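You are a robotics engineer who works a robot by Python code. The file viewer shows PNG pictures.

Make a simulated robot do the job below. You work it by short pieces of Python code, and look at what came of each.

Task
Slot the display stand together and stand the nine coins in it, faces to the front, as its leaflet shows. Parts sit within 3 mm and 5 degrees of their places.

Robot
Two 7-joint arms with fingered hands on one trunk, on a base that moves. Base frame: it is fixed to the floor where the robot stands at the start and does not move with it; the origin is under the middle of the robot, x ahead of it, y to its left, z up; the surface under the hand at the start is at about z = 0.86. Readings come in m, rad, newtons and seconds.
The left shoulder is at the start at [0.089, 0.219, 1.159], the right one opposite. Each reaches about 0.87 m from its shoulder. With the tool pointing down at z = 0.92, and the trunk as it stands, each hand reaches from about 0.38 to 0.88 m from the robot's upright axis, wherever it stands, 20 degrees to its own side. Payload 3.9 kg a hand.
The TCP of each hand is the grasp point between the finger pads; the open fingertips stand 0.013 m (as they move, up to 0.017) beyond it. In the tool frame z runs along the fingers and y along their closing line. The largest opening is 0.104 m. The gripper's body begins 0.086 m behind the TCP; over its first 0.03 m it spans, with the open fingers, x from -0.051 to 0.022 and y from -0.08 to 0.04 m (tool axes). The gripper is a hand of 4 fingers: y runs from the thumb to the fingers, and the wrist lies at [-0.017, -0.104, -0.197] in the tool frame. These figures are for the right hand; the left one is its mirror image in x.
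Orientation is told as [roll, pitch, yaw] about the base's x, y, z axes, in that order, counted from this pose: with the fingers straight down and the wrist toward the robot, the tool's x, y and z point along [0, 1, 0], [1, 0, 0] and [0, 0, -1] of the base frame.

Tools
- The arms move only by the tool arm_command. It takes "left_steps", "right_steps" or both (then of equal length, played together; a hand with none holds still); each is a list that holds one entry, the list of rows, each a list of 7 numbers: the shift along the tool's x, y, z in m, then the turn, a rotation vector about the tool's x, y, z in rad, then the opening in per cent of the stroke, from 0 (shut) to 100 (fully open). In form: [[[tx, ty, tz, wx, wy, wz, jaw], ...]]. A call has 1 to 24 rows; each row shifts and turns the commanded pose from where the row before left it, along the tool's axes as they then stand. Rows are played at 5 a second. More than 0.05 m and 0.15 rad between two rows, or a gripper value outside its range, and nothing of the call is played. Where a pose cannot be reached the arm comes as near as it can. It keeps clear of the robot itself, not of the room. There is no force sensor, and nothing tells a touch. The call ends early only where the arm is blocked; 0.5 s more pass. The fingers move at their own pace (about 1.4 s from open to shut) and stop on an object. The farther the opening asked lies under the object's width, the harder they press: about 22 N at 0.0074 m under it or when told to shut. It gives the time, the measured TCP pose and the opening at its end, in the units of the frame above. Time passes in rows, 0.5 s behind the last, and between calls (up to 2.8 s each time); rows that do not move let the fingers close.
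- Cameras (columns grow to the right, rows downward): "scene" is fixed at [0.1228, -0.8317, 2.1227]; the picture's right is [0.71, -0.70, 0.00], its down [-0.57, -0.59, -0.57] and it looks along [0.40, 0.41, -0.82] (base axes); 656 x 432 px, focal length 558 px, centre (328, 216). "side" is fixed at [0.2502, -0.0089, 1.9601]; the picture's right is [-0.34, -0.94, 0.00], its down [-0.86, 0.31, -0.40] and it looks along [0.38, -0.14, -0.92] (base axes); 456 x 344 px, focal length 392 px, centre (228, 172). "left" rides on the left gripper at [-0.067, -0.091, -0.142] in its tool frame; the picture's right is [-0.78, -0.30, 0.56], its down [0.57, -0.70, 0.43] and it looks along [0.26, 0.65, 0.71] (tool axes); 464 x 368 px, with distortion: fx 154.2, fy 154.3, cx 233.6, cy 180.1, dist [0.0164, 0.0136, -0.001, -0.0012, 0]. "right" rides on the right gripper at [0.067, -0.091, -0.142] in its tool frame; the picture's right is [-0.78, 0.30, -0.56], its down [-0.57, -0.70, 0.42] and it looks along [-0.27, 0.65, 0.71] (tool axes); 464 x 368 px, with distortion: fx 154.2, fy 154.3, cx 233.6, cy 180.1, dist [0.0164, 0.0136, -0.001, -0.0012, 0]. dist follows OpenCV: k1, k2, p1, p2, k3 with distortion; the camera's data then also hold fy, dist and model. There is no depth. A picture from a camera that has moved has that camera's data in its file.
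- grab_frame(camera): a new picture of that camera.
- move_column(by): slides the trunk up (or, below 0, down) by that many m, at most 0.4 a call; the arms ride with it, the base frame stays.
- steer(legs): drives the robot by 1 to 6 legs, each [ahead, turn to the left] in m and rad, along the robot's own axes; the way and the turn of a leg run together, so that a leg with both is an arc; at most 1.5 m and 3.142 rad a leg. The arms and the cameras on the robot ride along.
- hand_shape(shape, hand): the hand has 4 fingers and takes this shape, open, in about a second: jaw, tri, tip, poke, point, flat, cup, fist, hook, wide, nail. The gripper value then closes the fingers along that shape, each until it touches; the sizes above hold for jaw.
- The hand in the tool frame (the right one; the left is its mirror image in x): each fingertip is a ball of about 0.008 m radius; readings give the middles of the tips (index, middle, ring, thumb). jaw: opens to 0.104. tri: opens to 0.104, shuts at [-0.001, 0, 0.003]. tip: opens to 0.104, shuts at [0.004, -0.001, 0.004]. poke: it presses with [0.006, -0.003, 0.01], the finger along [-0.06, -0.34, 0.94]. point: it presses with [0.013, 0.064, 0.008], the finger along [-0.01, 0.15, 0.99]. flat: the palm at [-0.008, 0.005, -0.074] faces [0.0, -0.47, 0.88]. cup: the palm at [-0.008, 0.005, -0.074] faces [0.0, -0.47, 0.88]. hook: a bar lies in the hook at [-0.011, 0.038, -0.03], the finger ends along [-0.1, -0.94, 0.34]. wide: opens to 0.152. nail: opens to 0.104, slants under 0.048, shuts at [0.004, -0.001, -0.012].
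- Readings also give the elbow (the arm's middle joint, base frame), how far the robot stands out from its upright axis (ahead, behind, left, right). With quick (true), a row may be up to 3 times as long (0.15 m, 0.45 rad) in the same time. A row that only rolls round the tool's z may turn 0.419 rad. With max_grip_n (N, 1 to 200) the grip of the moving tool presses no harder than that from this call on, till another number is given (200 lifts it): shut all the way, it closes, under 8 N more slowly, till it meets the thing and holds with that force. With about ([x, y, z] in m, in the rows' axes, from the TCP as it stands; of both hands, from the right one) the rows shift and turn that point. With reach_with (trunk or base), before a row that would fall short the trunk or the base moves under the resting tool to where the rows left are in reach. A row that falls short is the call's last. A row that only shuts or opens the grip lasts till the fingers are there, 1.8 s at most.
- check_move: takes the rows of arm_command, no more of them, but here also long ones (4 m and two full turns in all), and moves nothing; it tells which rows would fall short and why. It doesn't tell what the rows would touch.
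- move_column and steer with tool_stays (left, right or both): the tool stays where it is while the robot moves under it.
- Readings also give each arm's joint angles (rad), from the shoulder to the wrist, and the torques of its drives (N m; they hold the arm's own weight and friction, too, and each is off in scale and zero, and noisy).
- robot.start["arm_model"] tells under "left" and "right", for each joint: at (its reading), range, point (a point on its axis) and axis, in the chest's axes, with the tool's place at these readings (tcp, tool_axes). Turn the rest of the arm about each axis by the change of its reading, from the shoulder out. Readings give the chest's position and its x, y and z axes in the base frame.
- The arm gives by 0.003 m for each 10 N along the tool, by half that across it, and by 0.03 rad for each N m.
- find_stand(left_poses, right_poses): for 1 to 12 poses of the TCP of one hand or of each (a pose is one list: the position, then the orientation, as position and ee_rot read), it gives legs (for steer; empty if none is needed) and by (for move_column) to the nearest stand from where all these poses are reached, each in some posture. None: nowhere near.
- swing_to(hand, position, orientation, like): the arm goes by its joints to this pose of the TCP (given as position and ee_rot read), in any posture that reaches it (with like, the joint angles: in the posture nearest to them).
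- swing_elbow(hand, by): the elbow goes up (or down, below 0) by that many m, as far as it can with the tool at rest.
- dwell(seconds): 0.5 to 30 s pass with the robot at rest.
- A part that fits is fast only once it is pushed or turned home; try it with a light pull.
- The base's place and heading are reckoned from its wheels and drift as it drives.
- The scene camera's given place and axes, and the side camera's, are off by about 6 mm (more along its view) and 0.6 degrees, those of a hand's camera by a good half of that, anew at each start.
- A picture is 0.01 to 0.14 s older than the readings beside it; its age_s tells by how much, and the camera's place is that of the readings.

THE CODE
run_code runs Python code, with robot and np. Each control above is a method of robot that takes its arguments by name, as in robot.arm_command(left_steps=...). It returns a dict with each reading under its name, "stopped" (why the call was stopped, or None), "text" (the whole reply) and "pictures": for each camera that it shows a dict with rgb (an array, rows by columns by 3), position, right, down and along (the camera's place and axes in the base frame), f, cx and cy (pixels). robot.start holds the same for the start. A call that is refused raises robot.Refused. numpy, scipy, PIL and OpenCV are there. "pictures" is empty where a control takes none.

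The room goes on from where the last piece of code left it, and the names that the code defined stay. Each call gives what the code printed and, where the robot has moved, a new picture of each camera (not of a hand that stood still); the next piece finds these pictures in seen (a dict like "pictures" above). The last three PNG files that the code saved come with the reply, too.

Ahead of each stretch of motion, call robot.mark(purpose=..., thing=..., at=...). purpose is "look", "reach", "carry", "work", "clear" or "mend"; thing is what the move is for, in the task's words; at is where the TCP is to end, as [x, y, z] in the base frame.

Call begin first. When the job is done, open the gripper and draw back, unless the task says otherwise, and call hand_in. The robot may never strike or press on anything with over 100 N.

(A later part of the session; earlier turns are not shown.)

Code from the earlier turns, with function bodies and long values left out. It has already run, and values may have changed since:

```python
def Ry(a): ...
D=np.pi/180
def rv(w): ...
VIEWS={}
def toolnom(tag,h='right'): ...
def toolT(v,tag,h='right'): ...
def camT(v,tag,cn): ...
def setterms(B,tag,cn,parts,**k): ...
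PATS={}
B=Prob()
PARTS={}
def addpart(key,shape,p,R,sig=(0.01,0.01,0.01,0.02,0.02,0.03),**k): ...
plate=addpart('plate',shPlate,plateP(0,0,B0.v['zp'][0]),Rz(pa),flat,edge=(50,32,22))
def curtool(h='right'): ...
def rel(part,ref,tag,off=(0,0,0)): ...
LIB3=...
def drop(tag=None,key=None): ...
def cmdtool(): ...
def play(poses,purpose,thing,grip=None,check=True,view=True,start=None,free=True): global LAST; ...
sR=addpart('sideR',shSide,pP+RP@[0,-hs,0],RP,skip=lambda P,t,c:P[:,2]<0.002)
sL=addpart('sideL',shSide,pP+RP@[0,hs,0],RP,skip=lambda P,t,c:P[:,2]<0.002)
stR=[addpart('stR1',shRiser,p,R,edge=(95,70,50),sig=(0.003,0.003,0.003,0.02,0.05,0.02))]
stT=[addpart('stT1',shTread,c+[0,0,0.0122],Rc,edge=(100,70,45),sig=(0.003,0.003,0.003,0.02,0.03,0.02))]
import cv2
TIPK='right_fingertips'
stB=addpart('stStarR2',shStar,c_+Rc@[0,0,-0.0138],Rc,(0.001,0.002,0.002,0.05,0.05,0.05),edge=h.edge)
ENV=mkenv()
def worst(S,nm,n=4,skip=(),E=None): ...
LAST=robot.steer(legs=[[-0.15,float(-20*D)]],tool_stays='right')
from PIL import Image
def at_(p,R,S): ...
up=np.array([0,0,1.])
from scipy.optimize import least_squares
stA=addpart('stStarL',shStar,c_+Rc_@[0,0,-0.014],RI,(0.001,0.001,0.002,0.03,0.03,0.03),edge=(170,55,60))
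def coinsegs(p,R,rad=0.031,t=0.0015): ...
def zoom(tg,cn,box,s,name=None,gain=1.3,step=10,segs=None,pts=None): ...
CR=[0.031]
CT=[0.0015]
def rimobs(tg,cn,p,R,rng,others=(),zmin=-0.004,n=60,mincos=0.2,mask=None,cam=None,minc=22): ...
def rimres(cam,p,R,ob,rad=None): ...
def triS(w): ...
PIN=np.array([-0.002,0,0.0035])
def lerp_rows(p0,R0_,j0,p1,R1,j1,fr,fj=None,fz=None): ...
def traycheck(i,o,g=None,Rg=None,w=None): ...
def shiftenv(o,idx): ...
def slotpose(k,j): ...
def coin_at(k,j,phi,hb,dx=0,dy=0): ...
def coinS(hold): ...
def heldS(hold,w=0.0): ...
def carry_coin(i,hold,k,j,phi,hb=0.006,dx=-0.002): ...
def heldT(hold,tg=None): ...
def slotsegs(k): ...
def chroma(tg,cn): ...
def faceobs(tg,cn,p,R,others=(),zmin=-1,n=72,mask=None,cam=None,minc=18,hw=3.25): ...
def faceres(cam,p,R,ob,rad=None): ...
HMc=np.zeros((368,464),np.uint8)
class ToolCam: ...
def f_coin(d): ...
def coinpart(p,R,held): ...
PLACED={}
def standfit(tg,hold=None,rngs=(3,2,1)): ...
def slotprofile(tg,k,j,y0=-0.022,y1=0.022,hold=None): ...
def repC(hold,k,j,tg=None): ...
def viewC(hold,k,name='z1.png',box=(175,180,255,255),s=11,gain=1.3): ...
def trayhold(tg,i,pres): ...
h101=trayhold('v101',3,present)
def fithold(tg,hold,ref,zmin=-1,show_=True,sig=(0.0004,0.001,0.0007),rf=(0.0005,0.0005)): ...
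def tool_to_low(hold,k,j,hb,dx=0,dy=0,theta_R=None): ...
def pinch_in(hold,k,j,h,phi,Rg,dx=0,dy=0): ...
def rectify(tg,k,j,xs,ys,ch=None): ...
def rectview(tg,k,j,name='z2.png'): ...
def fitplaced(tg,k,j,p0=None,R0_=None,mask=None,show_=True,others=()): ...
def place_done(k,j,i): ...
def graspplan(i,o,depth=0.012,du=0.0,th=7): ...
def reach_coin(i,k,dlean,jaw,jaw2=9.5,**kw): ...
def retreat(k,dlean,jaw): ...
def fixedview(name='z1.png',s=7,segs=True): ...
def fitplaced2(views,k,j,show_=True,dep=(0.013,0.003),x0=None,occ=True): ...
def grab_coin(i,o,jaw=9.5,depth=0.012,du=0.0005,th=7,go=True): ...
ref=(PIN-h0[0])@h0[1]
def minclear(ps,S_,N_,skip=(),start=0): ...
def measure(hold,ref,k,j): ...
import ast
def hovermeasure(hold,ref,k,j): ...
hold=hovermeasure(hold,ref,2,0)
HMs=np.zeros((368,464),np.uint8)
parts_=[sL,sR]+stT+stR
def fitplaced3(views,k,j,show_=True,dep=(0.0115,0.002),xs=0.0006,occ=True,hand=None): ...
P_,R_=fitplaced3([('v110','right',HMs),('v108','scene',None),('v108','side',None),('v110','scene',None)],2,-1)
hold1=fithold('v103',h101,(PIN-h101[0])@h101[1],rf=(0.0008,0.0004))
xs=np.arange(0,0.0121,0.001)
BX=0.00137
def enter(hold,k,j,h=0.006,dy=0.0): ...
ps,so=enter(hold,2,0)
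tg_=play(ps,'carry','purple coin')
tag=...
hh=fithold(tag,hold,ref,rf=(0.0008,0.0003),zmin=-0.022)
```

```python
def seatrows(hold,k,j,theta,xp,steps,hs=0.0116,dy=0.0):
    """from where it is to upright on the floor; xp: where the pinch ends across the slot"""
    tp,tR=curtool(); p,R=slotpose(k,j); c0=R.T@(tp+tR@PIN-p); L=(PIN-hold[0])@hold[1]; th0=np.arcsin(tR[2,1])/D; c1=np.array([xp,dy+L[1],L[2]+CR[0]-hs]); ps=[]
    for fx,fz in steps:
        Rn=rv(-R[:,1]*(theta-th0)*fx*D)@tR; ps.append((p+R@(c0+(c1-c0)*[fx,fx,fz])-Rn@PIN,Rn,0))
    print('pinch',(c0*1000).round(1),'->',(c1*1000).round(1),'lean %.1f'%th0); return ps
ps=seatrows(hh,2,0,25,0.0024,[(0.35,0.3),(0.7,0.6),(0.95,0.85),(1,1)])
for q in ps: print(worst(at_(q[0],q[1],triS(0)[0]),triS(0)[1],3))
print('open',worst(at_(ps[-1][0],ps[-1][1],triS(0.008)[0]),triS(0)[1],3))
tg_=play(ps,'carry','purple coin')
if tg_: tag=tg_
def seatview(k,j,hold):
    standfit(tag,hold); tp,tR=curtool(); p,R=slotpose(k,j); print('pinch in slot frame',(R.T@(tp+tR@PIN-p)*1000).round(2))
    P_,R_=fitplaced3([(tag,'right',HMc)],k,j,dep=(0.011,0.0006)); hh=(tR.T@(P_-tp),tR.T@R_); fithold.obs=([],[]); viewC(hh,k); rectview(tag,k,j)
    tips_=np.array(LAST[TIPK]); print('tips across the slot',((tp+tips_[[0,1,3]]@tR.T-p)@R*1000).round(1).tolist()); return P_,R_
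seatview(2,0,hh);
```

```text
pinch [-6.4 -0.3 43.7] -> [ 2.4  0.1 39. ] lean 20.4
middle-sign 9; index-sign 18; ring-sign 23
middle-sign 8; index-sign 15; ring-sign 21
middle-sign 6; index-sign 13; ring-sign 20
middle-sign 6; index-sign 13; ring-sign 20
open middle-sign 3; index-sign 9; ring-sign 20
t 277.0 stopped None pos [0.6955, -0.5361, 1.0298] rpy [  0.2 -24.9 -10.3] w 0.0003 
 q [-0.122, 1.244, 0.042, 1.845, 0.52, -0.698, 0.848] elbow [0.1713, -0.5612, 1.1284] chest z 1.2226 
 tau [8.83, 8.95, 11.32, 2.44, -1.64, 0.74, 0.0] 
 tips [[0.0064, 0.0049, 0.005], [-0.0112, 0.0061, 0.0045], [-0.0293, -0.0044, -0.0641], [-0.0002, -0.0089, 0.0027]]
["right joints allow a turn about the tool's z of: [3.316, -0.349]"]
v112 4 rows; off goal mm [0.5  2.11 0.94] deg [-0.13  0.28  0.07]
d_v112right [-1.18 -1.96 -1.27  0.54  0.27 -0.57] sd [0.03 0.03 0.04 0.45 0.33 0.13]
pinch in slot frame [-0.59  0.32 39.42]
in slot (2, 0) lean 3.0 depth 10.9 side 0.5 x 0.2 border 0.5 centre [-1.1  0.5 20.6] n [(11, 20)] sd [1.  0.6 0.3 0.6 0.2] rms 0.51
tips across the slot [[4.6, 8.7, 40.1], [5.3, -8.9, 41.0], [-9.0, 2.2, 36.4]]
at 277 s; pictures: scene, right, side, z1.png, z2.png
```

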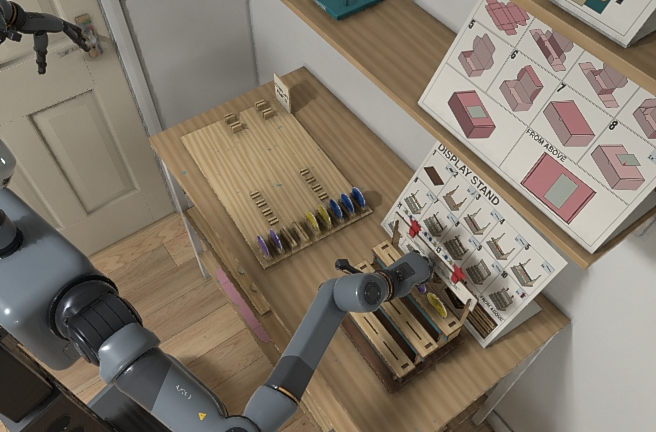

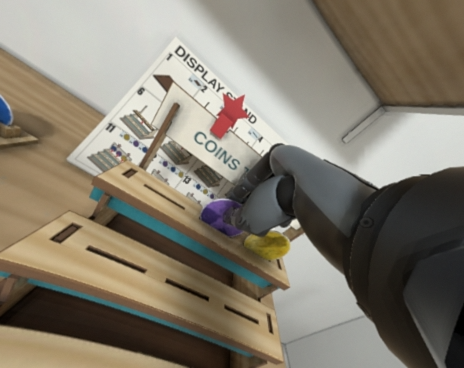

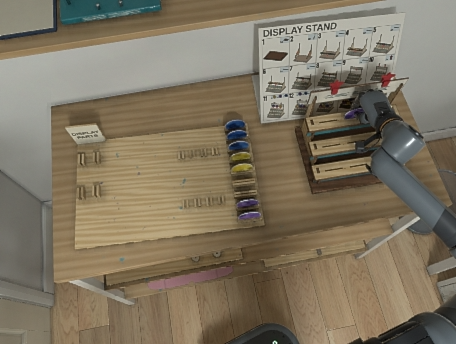

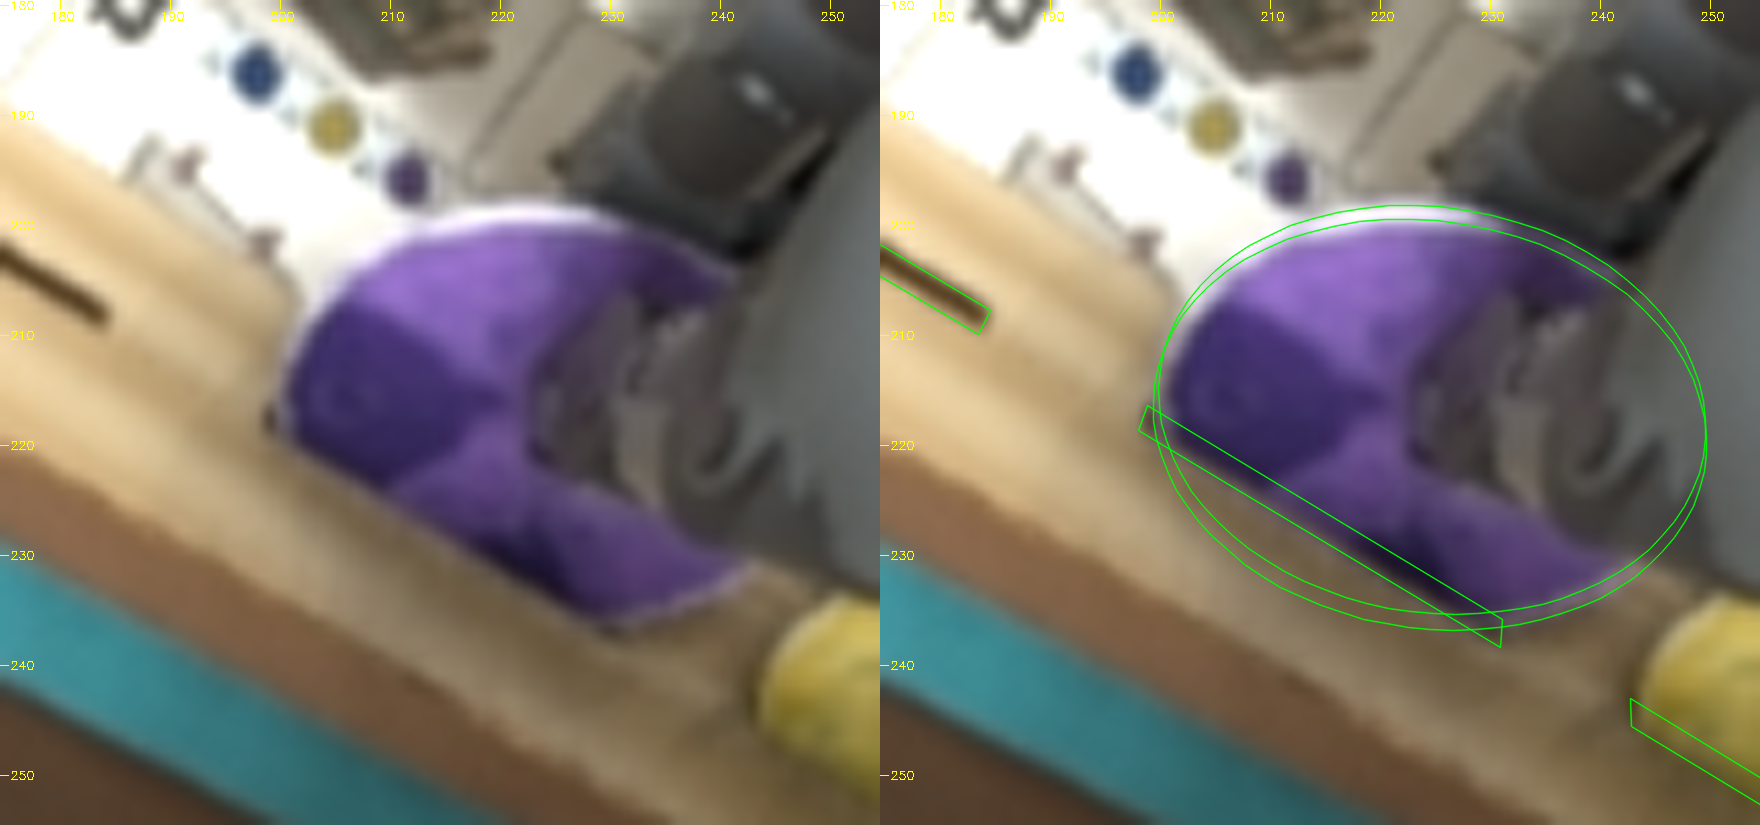

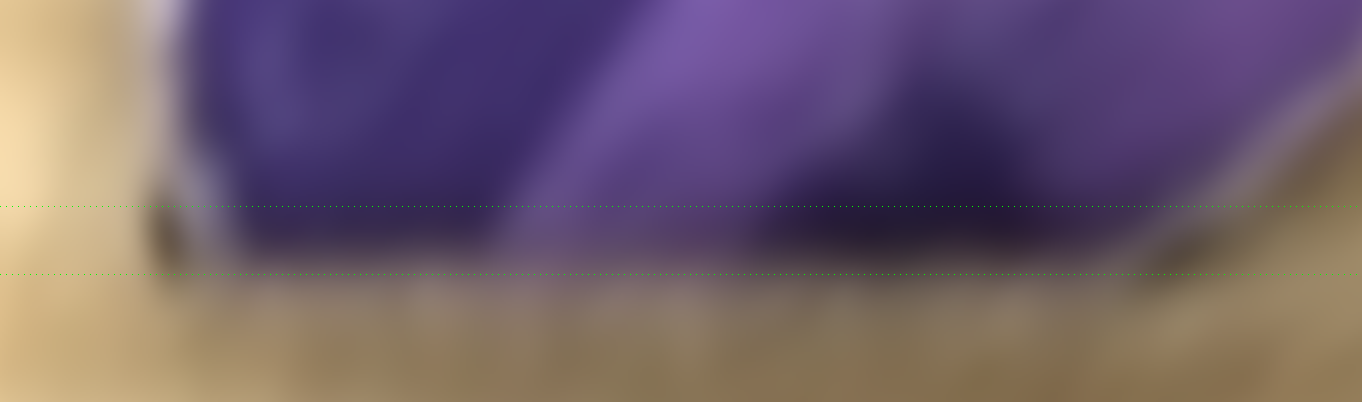

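```python
def signcheck(tg):
    s0=stR[-1]; key='sg@'+tg
    while key in PARTS: key+='x'
    n_=addpart(key,s0.shape,*s0.local(B.v),(0.002,0.0005,0.0001,0.0005,0.002,0.01),edge=s0.edge,skip=s0.skip)
    setterms(B,tg,'right',[n_],rng=2,step=3,occl=[sL,sR,stA,stA.clip,stB,stB.clip]+stT); B.solve(free=[key]); print(tg,*[q.round(2) for q in rel(n_,plate,tg)],len(PATS[tg+'|right|'+key]) if tg+'|right|'+key in PATS else ''); drop(tg,key)
for t_ in ('v102','v105','v106','v107','v110','v111','v112'): signcheck(t_)
for t_ in ('v110','v111','v112'):
    r_=VIEWS[(t_,'right')].read; p,R=slotpose(2,0); tp_,tR_=toolT(B.v,t_); tn=toolnom(t_)
    print(t_,'reading',(R.T@(np.array(r_['right_position'])-p)*1000).round(1),'nominal',(R.T@(tn[0]-p)*1000).round(1),'fitted',(R.T@(tp_-p)*1000).round(1),r_['right_joint torques'],r_['chest position'])
print('commanded',(R.T@(cmdtool()[0]-p)*1000).round(1),'planned',(R.T@(ps[-1][0]-p)*1000).round(1))
print(ast.get_source_segment(LIB3,[n for n in ast.parse(LIB3).body if n.name=='play'][0]) if False else LIB3)
```

```text
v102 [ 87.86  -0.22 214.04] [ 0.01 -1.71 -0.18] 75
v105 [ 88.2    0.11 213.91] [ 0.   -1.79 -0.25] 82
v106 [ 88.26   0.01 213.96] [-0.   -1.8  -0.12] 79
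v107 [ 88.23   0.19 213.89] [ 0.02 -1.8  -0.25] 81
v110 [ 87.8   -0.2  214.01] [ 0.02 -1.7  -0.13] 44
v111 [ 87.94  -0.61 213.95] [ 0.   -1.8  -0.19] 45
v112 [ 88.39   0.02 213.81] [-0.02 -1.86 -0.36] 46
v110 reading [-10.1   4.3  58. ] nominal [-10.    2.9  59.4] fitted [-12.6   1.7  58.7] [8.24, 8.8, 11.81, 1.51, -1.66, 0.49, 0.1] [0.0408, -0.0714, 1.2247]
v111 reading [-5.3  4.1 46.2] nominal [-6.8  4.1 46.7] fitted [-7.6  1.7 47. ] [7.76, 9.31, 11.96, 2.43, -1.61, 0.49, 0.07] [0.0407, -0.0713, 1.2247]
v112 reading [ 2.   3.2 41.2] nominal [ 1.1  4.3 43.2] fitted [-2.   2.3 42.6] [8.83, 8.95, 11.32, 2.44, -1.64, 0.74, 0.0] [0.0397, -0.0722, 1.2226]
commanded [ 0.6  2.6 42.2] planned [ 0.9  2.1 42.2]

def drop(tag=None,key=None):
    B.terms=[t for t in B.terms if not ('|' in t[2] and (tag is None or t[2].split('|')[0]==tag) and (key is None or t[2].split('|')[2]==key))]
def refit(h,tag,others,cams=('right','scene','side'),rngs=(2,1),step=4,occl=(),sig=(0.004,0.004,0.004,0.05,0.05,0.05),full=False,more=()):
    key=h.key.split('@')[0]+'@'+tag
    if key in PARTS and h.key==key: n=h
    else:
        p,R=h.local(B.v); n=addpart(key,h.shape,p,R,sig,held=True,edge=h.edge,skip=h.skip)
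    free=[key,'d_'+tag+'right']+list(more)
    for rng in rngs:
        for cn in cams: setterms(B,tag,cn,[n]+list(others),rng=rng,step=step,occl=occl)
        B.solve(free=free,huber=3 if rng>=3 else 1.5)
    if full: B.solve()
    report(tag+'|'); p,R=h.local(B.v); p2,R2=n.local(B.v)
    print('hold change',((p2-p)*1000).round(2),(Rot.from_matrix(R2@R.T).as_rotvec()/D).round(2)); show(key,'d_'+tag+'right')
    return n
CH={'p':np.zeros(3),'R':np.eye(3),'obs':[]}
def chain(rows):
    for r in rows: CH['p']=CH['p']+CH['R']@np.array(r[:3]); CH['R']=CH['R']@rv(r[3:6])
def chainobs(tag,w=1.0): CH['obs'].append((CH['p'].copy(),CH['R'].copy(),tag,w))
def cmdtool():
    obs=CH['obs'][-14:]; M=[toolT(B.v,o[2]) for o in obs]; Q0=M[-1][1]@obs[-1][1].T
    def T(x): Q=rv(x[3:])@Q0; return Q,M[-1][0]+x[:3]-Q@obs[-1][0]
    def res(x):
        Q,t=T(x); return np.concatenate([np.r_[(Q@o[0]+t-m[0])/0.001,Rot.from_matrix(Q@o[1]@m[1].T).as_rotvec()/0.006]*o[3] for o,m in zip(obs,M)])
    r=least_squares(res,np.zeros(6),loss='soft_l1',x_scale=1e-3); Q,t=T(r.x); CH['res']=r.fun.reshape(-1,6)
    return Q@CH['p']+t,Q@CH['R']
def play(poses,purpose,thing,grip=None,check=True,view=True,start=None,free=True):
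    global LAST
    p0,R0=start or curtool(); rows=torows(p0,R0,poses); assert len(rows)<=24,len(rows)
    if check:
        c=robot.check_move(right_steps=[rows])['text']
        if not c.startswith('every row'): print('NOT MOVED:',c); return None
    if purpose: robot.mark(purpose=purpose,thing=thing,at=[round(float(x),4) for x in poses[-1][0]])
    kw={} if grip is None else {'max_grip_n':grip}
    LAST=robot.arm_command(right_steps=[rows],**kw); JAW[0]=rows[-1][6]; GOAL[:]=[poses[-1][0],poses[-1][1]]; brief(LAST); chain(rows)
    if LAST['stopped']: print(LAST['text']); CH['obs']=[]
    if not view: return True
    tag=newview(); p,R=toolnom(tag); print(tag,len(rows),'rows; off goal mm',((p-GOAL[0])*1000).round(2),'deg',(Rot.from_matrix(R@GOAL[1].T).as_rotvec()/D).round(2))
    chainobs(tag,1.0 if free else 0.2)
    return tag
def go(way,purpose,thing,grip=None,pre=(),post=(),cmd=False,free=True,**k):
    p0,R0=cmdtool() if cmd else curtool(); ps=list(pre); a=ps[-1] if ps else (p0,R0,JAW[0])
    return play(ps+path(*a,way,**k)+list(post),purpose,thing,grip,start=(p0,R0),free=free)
at 277 s; pictures: none, as the robot has not moved
```

```python
tp,tR=curtool(); p,R=slotpose(2,0)
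ps=[(tp+R@[0.002,-0.0001,-0.0002],tR,0),(tp+R@[0.0032,-0.0002,-0.0003],tR,0)]
tg_=play(ps,'carry','purple coin')
if tg_: tag=tg_
seatview(2,0,hh); signcheck(tag)
```

```text
t 277.8 stopped None pos [0.697, -0.5359, 1.0307] rpy [  0.1 -24.7 -10.3] w 0.0003 
 q [-0.108, 1.244, 0.031, 1.834, 0.524, -0.696, 0.845] elbow [0.1761, -0.5568, 1.129] chest z 1.2227 
 tau [9.0, 9.53, 10.97, 1.95, -1.51, 0.7, -0.06] 
 tips [[0.0064, 0.0049, 0.005], [-0.0112, 0.0061, 0.0045], [-0.0293, -0.0044, -0.0641], [-0.0002, -0.0089, 0.0027]]
["right joints allow a turn about the tool's z of: [3.316, -0.349]"]
v113 2 rows; off goal mm [3.13 1.52 0.13] deg [-0.05  0.1   0.06]
d_v113right [-1.22 -2.03 -1.85 -0.3   0.08 -1.61] sd [0.03 0.03 0.04 0.44 0.33 0.12]
pinch in slot frame [ 2.01  0.15 39.18]
in slot (2, 0) lean 0.2 depth 10.9 side 0.4 x 0.2 border 0.4 centre [ 0.1  0.4 20.6] n [(11, 22)] sd [1.1 0.6 0.3 0.6 0.2] rms 0.51
tips across the slot [[7.2, 8.5, 39.9], [7.9, -9.1, 40.8], [-6.4, 2.0, 36.2]]
v113 [ 88.3   -0.01 213.81] [-0.04 -1.88 -0.31] 48
at 278 s; pictures: scene, side, z1.png, z2.png
```

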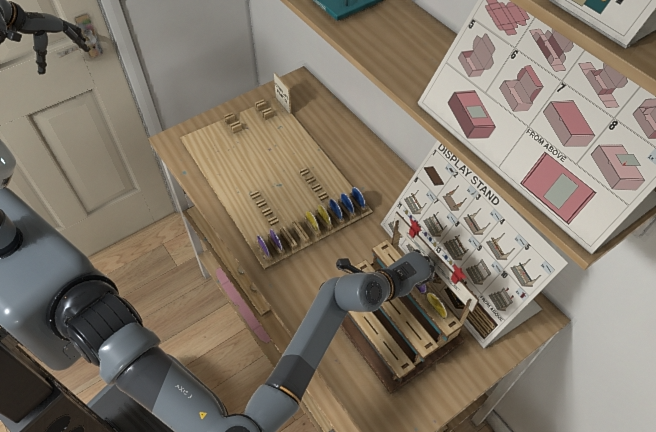

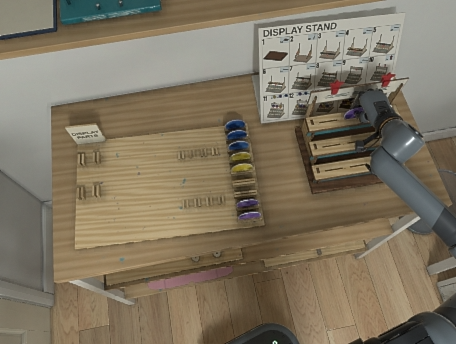

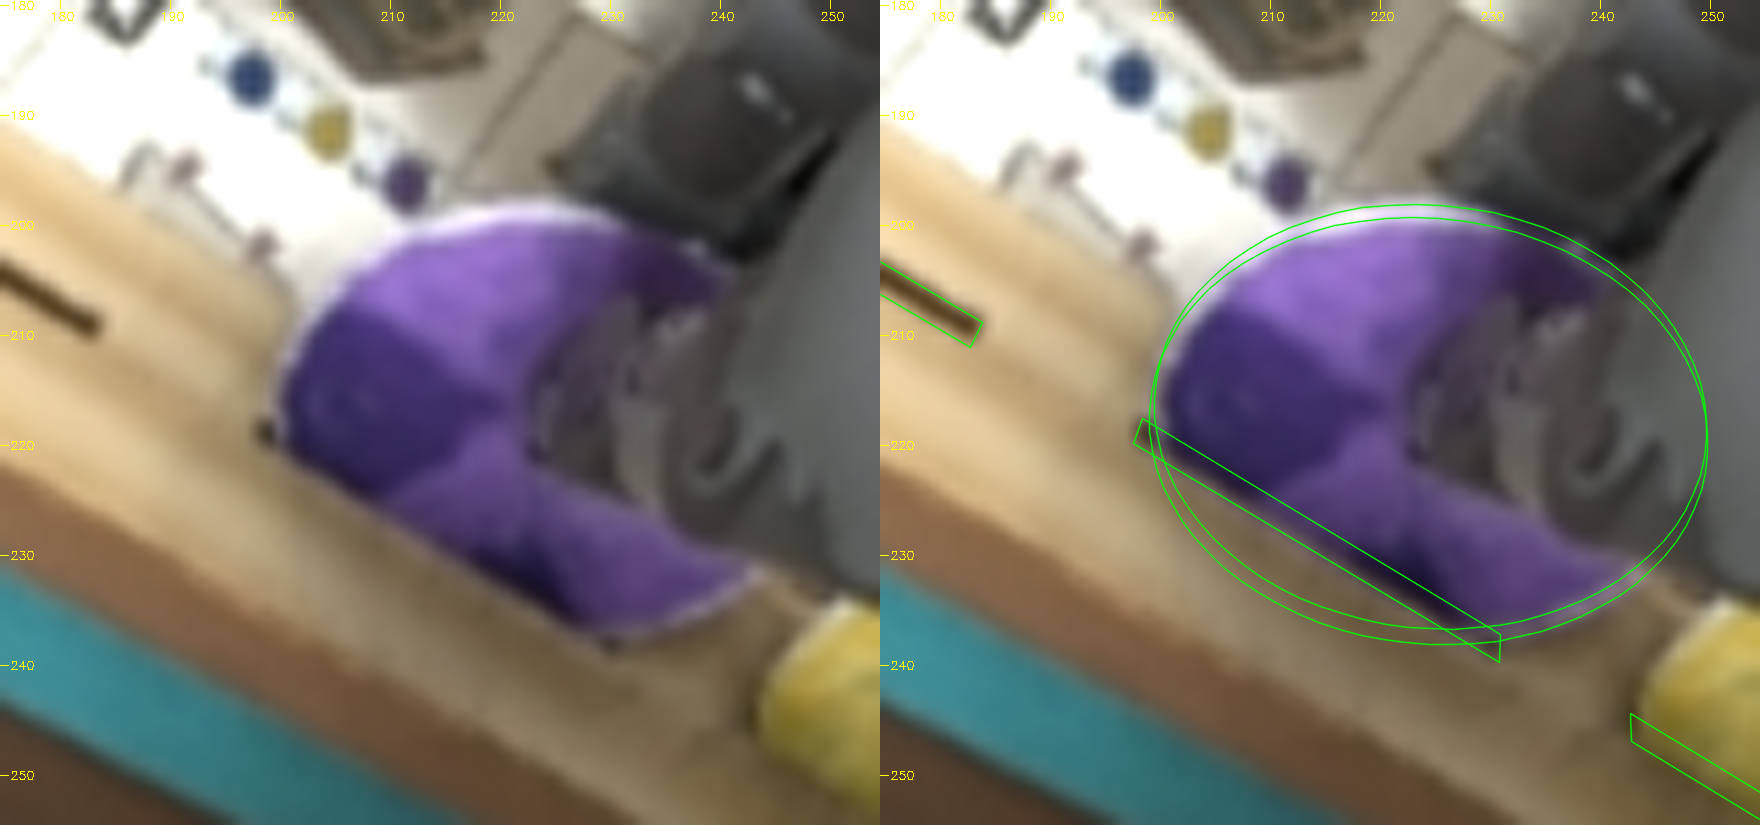

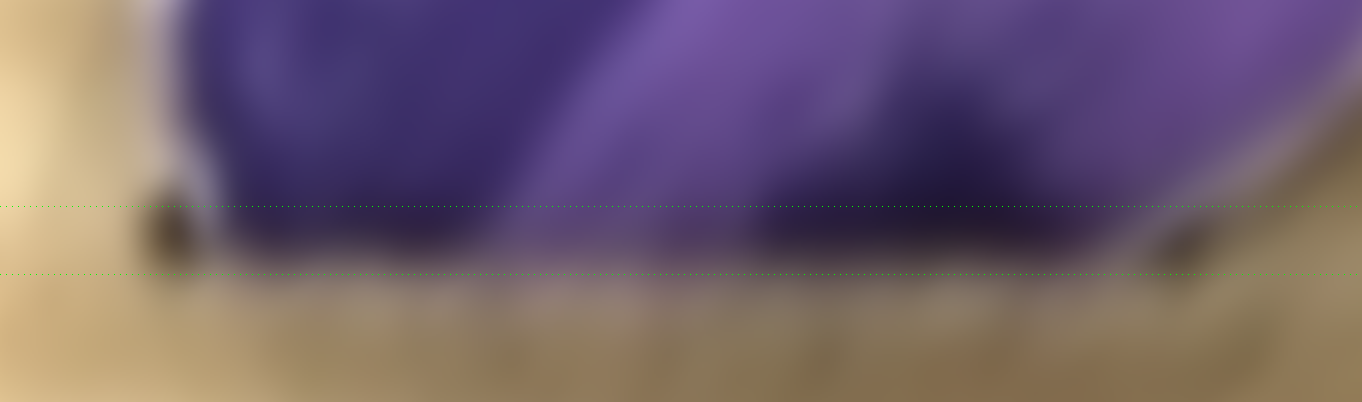

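```python
pc,Rc=cmdtool()
tg_=play([(pc,Rc,7.5)],'clear','purple coin',start=(pc,Rc))
if tg_: tag=tg_
seatview(2,0,hh); signcheck(tag)
```

```text
t 279.1 stopped None pos [0.6998, -0.5363, 1.03] rpy [  0.1 -25.  -10.2] w 0.0082 
 q [-0.108, 1.239, 0.031, 1.833, 0.515, -0.689, 0.845] elbow [0.1744, -0.5565, 1.1263] chest z 1.2243 
 tau [8.46, 9.38, 12.16, 3.5, -1.78, 0.62, 0.16] 
 tips [[0.0082, 0.0126, 0.0041], [-0.012, 0.0111, 0.004], [-0.0299, -0.0064, -0.0591], [0.0, -0.013, 0.0034]]
["right joints allow a turn about the tool's z of: [3.316, -0.349]"]
v114 1 rows; off goal mm [ 1.23 -0.54  0.46] deg [-0.13  0.05  0.21]
d_v114right [ 0.57 -1.97 -0.75  0.69  1.05 -1.76] sd [0.03 0.03 0.04 0.42 0.32 0.12]
pinch in slot frame [ 3.47 -0.14 38.24]
in slot (2, 0) lean -3.6 depth 11.0 side -0.9 x 0.1 border 0.4 centre [ 1.8 -0.9 20.5] n [(12, 22)] sd [1.3 0.6 0.3 0.6 0.2] rms 0.49
tips across the slot [[15.2, 10.0, 43.1], [13.7, -10.2, 42.4], [-8.3, 2.0, 32.8]]
v114 [ 88.89  -0.01 213.79] [-0.04 -1.86 -0.31] 48
at 279 s; pictures: scene, right, side, z1.png, z2.png
```

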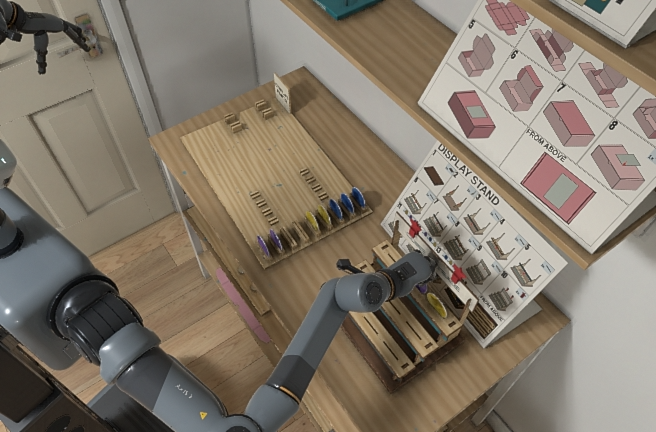

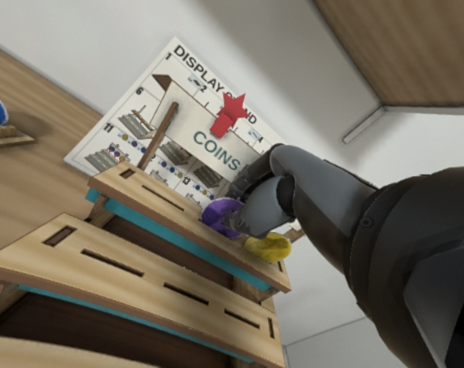

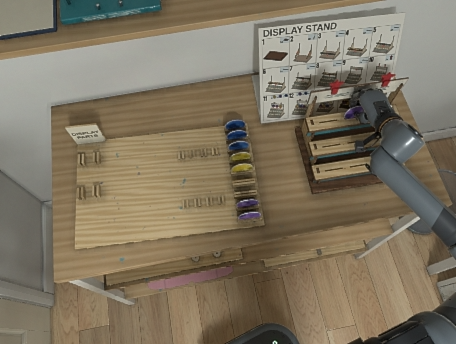

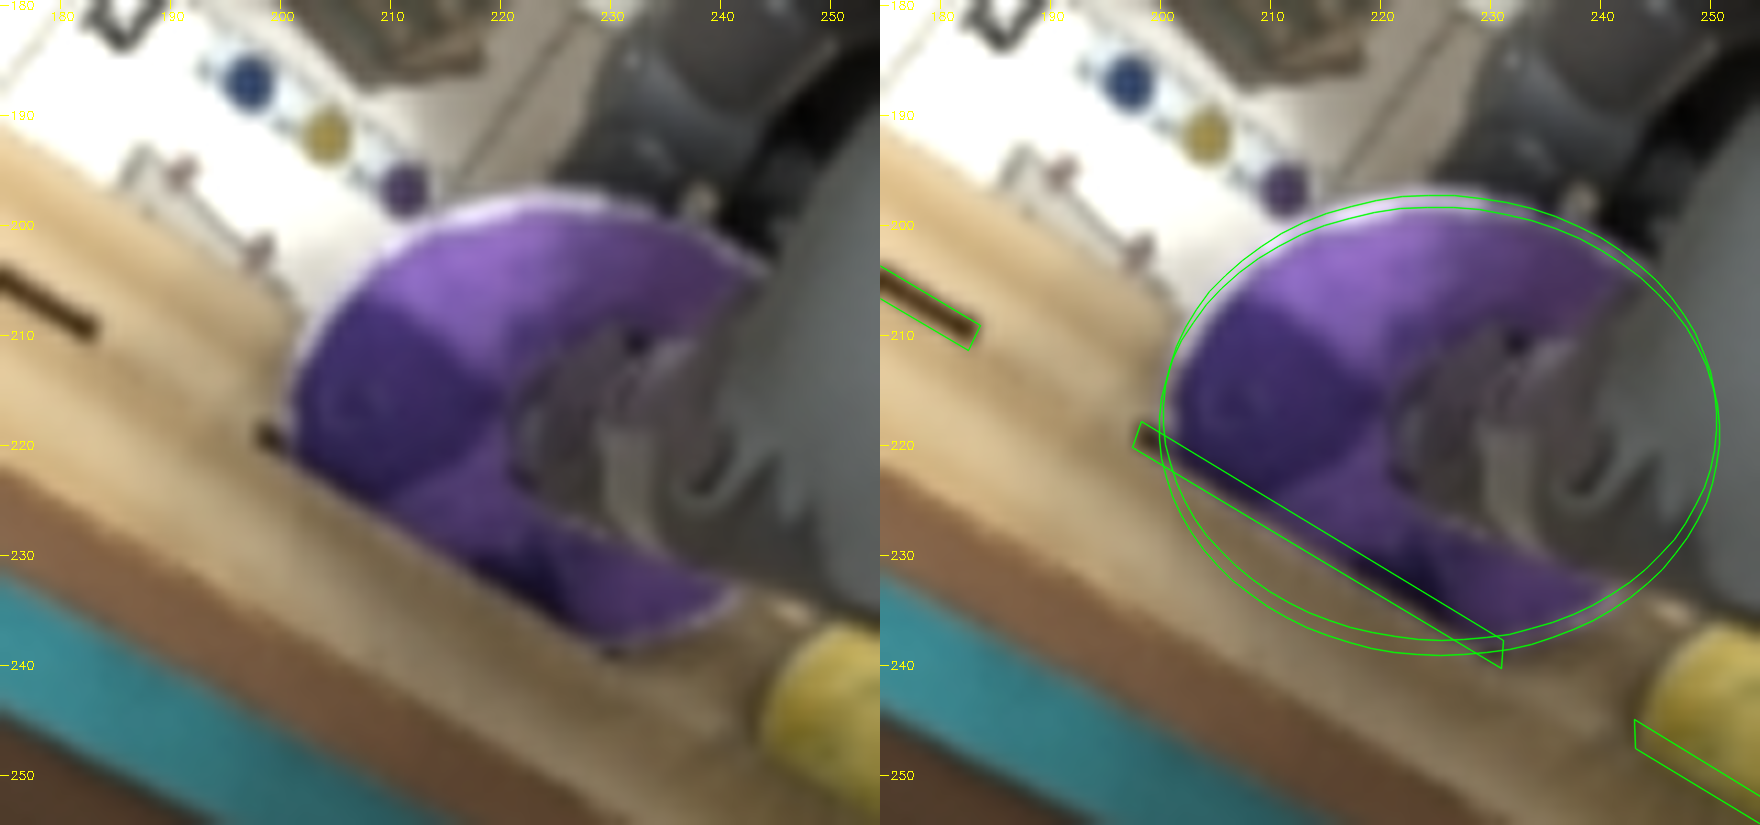

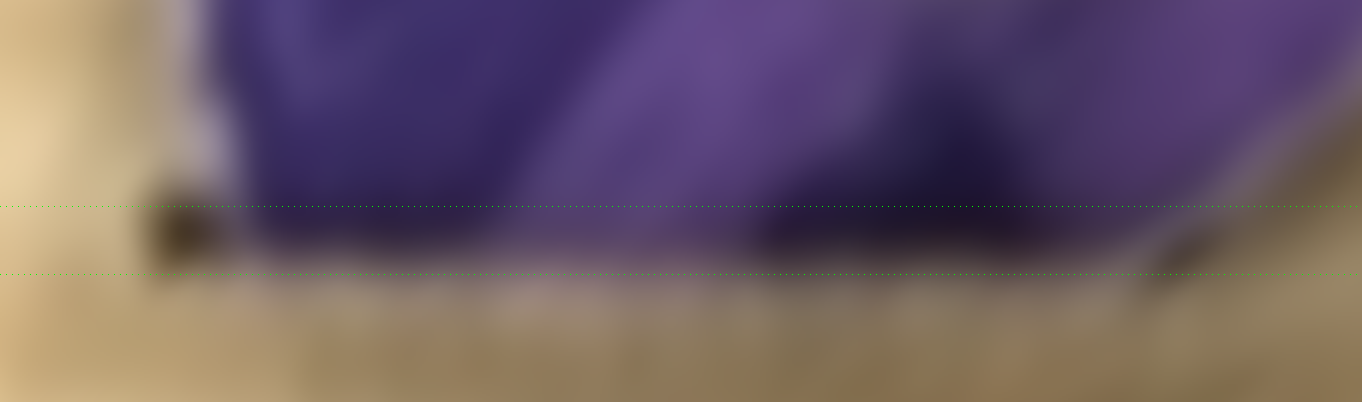

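```python
PLACED.pop((2,0),None)
def setplaced(k,j,i,P_,R_):
    PLACED[k,j]=(i,(P_,R_),coinpart(P_,R_,False)); ENV['placed%d%d'%(k,j)]=(P_,R_,np.array([0.0012,0.0317]))
Pp,Rp=fitplaced3([(tag,'right',HMc)],2,0,dep=(0.011,0.0006)); setplaced(2,0,2,Pp,Rp)
HMs2=HMs.copy(); cv2.fillPoly(HMs2,[np.array([(195,190),(250,190),(268,232),(266,242),(250,238),(238,236),(228,242),(195,240)],np.int32)],1)
for t_ in ('v110','v111','v113','v114'): fitplaced3([(t_,'right',HMs2 if t_!='v110' else HMs)],2,-1,dep=(0.011,0.0003),occ=False)
Py,Ry_=fitplaced3([(t_,'right',HMs2) for t_ in ('v111','v113','v114')]+[('v108','scene',None),('v108','side',None)],2,-1,dep=(0.011,0.0005),occ=False); setplaced(2,-1,3,Py,Ry_)
tp,tR=curtool(); p,R=slotpose(2,0); c0=tp+tR@PIN; th0=np.arcsin(tR[2,1])/D; pr,Rr=slotpose(2,-1)
def lean_to(theta): return rv(-R[:,1]*(theta-th0)*D)@tR
def pinat(c,theta,jaw): Rn=lean_to(theta); return (c-Rn@PIN,Rn,jaw)
ps=[pinat(c0+R@[-0.001,0,0.003],28.5,7.5),pinat(c0+R@[-0.0008,-0.001,0.013],30.5,7.5),pinat(c0+R@[-0.001,-0.008,0.026],31,7.5),
    pinat(c0+R@[-0.004,-0.030,0.033],30,9.5),pinat(pr+R@[-0.003,0.016,0.070],27,9.5),pinat(pr+R@[-0.003,-0.001,0.066],25,9.5),pinat(pr+R@[-0.003,-0.004,0.063],24,9.5)]
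for q in ps: S_,N_=triS(0.009 if q[2]<8 else 0.011); print(worst(at_(q[0],q[1],S_),N_,4))
g=pinat(pr+R@[-0.0022,-0.004,0.0385],23,9.5); print('grasp',worst(at_(g[0],g[1],S_),N_,6))
```

```text
in slot (2, 0) lean -3.6 depth 11.0 side -0.9 x 0.1 border 0.4 centre [ 1.8 -0.9 20.5] n [(12, 22)] sd [1.3 0.6 0.3 0.6 0.2] rms 0.49
in slot (2, -1) lean 4.6 depth 11.2 side 1.9 x 0.4 border 0.9 centre [-1.7  1.9 20.3] n [(8, 33)] sd [0.9 0.4 0.5 0.7 0.2] rms 0.74
in slot (2, -1) lean 4.8 depth 11.0 side 2.9 x 0.5 border 0.5 centre [-1.7  2.9 20.5] n [(6, 28)] sd [0.8 0.3 0.6 0.7 0.3] rms 0.42
in slot (2, -1) lean 4.0 depth 11.1 side 1.8 x 0.5 border 0.8 centre [-1.3  1.8 20.4] n [(5, 35)] sd [0.8 0.3 0.6 0.7 0.2] rms 0.69
in slot (2, -1) lean 3.8 depth 11.0 side 2.1 x 0.3 border 0.8 centre [-1.4  2.1 20.5] n [(5, 35)] sd [0.8 0.3 0.5 0.6 0.2] rms 0.74
in slot (2, -1) lean 5.1 depth 10.7 side 2.9 x 0.5 border 0.7 centre [-1.9  2.9 20.8] n [(6, 27), (4, 35), (4, 36), (11, 0), (11, 0)] sd [0.5 0.3 0.4 0.5 0.2] rms 0.45
middle-placed20 1; index-placed20 1; thumb-placed20 2; middle-sign 5
thumb-placed20 2; middle-placed20 3; index-placed20 3; middle-sign 5
thumb-placed20 5; middle-sign 6; index-sign 11; index-placed20 12
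middle-sign 8; middle-starR 11; index-sign 13; middle-clipR 15
middle-clipR 2; middle-starR 7; middle-sign 9; thumb-placed2-1 9
middle-clipR 2; thumb-placed2-1 5; middle-starR 6; index-clipR 7
middle-clipR 3; thumb-placed2-1 3; middle-starR 5; middle-sign 7
grasp thumb-placed2-1 3; middle-clipR 3; middle-sign 5; middle-placed2-1 5; index-placed2-1 5; index-clipR 9
at 279 s; pictures: none, as the robot has not moved
```

```python
ps=[pinat(c0+R@[-0.001,0,0.003],28.5,7.5),pinat(c0+R@[-0.0008,-0.001,0.013],30.5,7.5),pinat(c0+R@[-0.001,-0.008,0.026],31.5,7.5),
    pinat(c0+R@[-0.005,-0.030,0.034],32,9.0),pinat(pr+R@[-0.005,0.016,0.072],31,9.0),pinat(pr+R@[-0.004,0.001,0.068],29,9.0),pinat(pr+R@[-0.0035,-0.003,0.065],28,9.0)]
for q in ps: S_,N_=triS(0.009 if q[2]<8 else 0.0105); print(worst(at_(q[0],q[1],S_),N_,4))
tg_=play(ps,'mend','yellow coin')
if tg_: tag=tg_
standfit(tag); signcheck(tag)
tp,tR=curtool(); tips_=np.array(LAST[TIPK]); print('tips across the slot',((tp+tips_[[0,1,3]]@tR.T-pr)@R*1000).round(1).tolist())
Pp,Rp=fitplaced3([(tag,'right',HMc)],2,0,dep=(0.011,0.0004))
Py,Ry_=fitplaced3([(tag,'right',HMc)],2,-1,dep=(0.011,0.0004))
Image.fromarray(np.hstack([zoom(tag,'right',(135,160,255,260),7,segs=q) for q in (None,coinsegs(Pp,Rp,CR[0],CT[0])+coinsegs(Py,Ry_,CR[0],CT[0])+slotsegs(2))])).save('z1.png')
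rectview(tag,2,0,'z2.png'); rectview(tag,2,-1,'z3.png')
```

```text
middle-placed20 1; index-placed20 1; thumb-placed20 2; middle-sign 5
thumb-placed20 2; middle-placed20 3; index-placed20 3; middle-sign 5
thumb-placed20 5; middle-sign 6; index-sign 11; index-placed20 12
middle-sign 10; middle-starR 13; index-sign 15; middle-clipR 16
middle-clipR 6; thumb-placed2-1 11; middle-starR 12; middle-sign 13
middle-clipR 5; thumb-placed2-1 6; index-clipR 10; middle-starR 10
thumb-placed2-1 4; middle-clipR 6; middle-starR 9; index-clipR 9
t 281.2 stopped None pos [0.68, -0.6128, 1.0574] rpy [  0.2 -27.7 -10. ] w 0.0099 
 q [-0.321, 1.363, 0.222, 1.752, 0.728, -0.497, 0.731] elbow [0.1471, -0.5729, 1.1716] chest z 1.223 
 tau [7.08, 9.59, 12.07, 1.9, -1.45, 0.5, 0.09] 
 tips [[0.0082, 0.0126, 0.0041], [-0.0114, 0.0125, 0.0046], [-0.0305, -0.007, -0.0539], [0.0, -0.013, 0.0034]]
["right joints allow a turn about the tool's z of: [3.316, -0.175]"]
v115 7 rows; off goal mm [3.49 1.15 0.09] deg [0.03 0.23 0.27]
d_v115right [-1.31 -0.58 -1.5   2.34  3.7  -3.09] sd [0.04 0.04 0.05 0.4  0.35 0.13]
v115 [ 88.56   0.13 213.82] [ 0.01 -1.91 -0.18] 77
tips across the slot [[8.9, 6.8, 70.6], [9.0, -12.8, 70.0], [-14.1, -1.3, 59.3]]
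in slot (2, 0) lean -3.6 depth 11.0 side -1.1 x 0.5 border 0.4 centre [ 2.2 -1.1 20.5] n [(24, 47)] sd [1.  0.4 0.1 0.7 0.1] rms 0.60
in slot (2, -1) lean 4.2 depth 11.1 side 1.7 x 0.9 border 0.9 centre [-1.   1.7 20.4] n [(12, 36)] sd [1.  0.4 0.3 1.  0.2] rms 0.64
at 281 s; pictures: scene, right, side, z1.png, z2.png, z3.png
```

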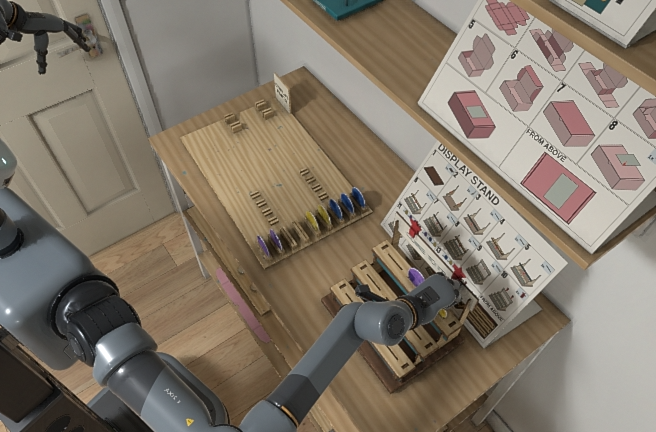

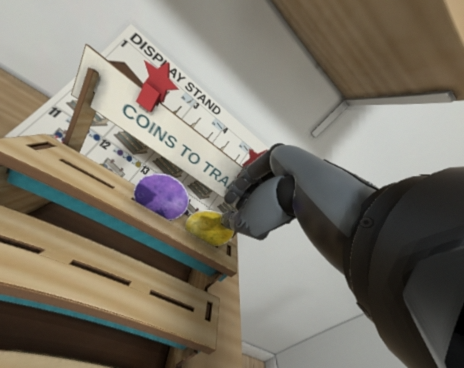

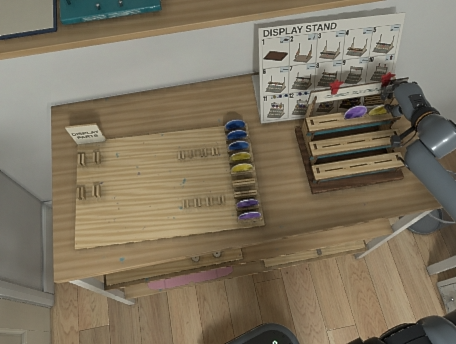

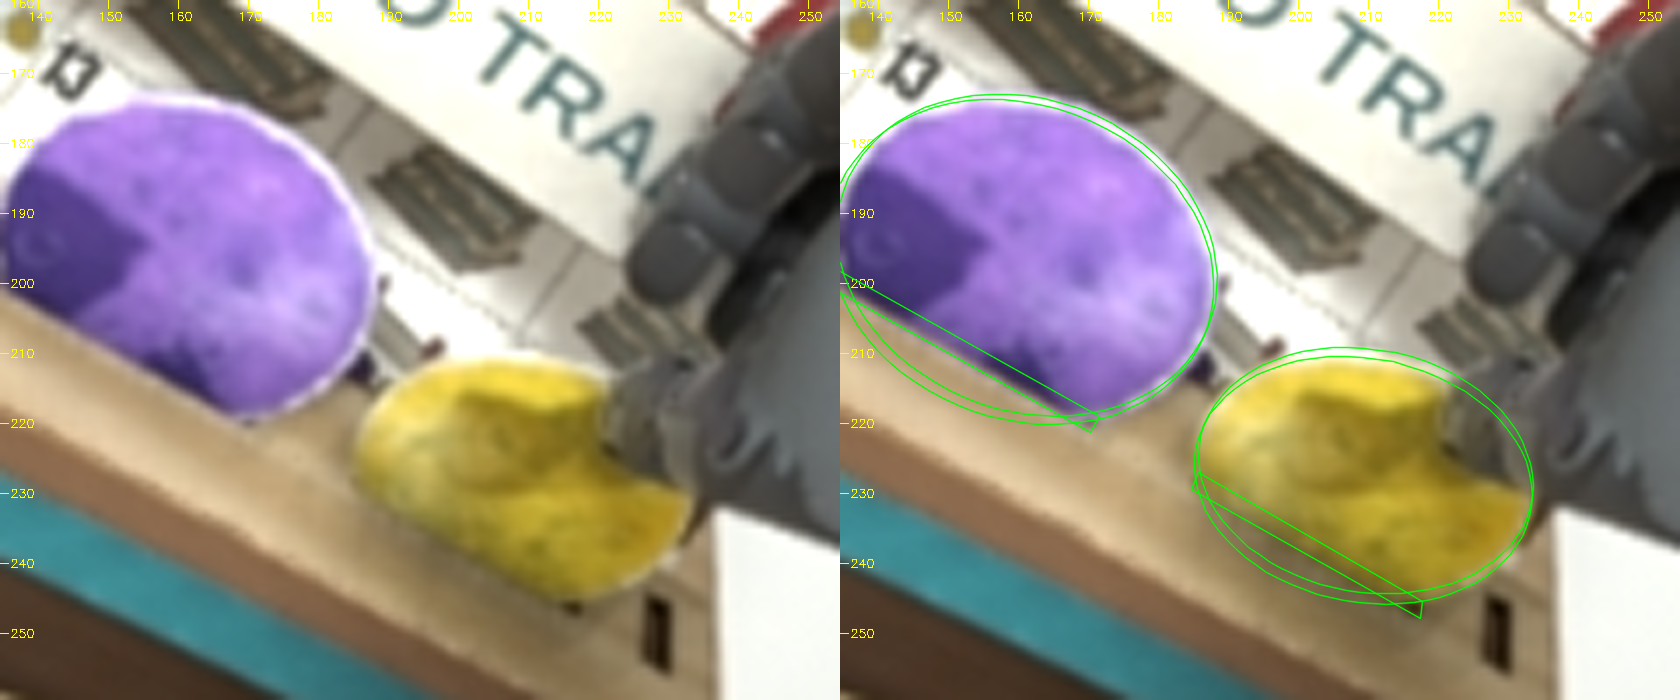

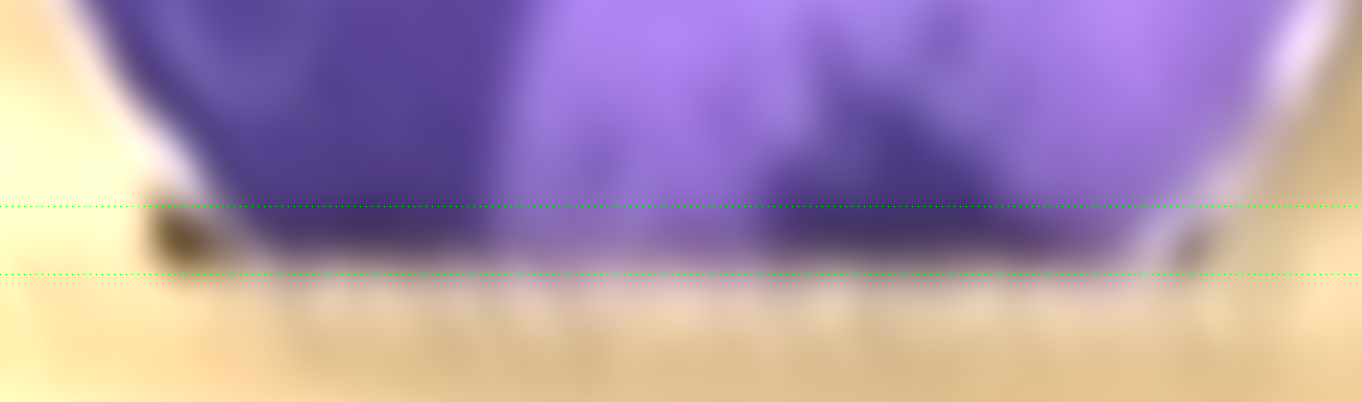

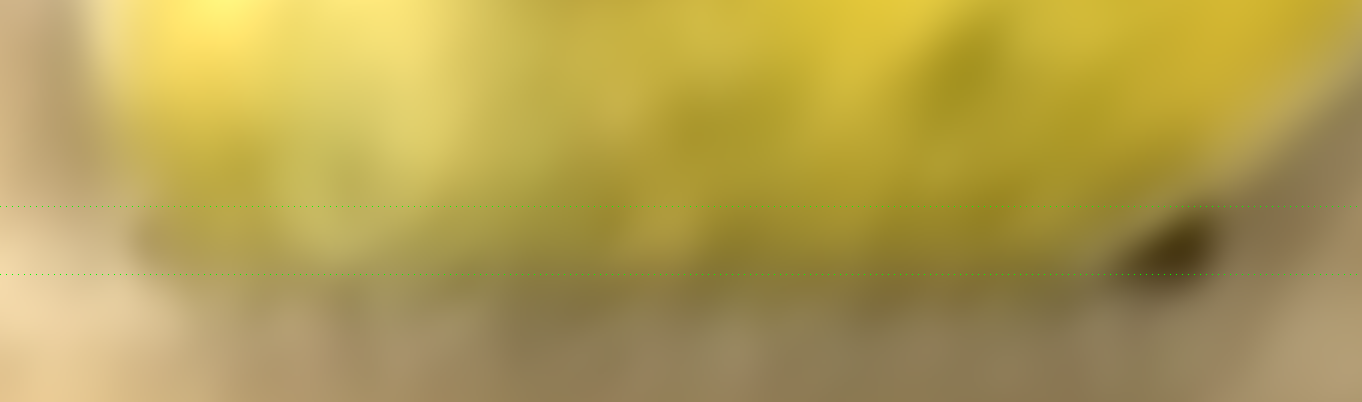

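```python
setplaced(2,0,2,Pp,Rp); ENV['placed2-1']=(Py,Ry_,np.array([0.0012,0.0317]))
tp,tR=curtool(); c0=tp+tR@PIN; th0=np.arcsin(tR[2,1])/D; print((R.T@(c0-pr)*1000).round(1),th0)
ps=[pinat(pr+R@[-0.0028,-0.003,z_],th,9.0) for z_,th in ((0.060,27.5),(0.051,26.5),(0.043,25.3),(0.0395,24.5))]
for q in ps: S_,N_=triS(0.0095); print(worst(at_(q[0],q[1],S_),N_,4))
ps+=[(ps[-1][0],ps[-1][1],0.0)]
tg_=play(ps,'mend','yellow coin',grip=6)
if tg_: tag=tg_
old_=PLACED.pop((2,-1)); hy=(lambda tp,tR:(tR.T@(Py-tp),tR.T@Ry_))(*curtool())
seatview(2,-1,hy); signcheck(tag)
```

```text
[-2.5 -3.4 65.2] 27.683118571644737
thumb-placed2-1 2; middle-clipR 5; middle-starR 8; middle-sign 9
thumb-placed2-1 2; index-placed2-1 4; middle-clipR 5; middle-placed2-1 5
middle-placed2-1 3; index-placed2-1 3; thumb-placed2-1 3; middle-clipR 4
middle-placed2-1 3; index-placed2-1 3; thumb-placed2-1 3; middle-clipR 3
t 283.1 stopped None pos [0.678, -0.6108, 1.0313] rpy [  0.3 -25.2 -10.1] w 0.0 
 q [-0.288, 1.367, 0.155, 1.726, 0.745, -0.499, 0.721] elbow [0.1511, -0.5722, 1.1657] chest z 1.223 
 tau [7.57, 9.53, 11.85, 1.18, -1.48, 0.56, 0.06] 
 tips [[0.0071, 0.0083, 0.0041], [-0.0104, 0.0082, 0.0044], [-0.0295, -0.0073, -0.0552], [0.0003, -0.0079, 0.0034]]
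["right joints allow a turn about the tool's z of: [2.269, -0.175]"]
v116 5 rows; off goal mm [2.57 2.52 0.68] deg [-0.06 -0.58 -0.02]
d_v116right [-2.21 -1.14 -2.03  0.93  2.01 -2.04] sd [0.03 0.03 0.04 0.37 0.31 0.14]
pinch in slot frame [-3.59 -3.05 40.58]
in slot (2, -1) lean 4.5 depth 10.9 side 2.2 x 0.4 border 0.7 centre [-1.6  2.2 20.6] n [(10, 24)] sd [1.  0.6 0.3 0.8 0.2] rms 0.45
tips across the slot [[4.2, 6.0, 43.6], [4.2, -11.5, 43.2], [-10.8, -0.7, 37.3]]
v116 [ 89.62   0.48 213.69] [ 0.03 -1.91 -0.05] 78
at 283 s; pictures: scene, right, side, z1.png, z2.png
```

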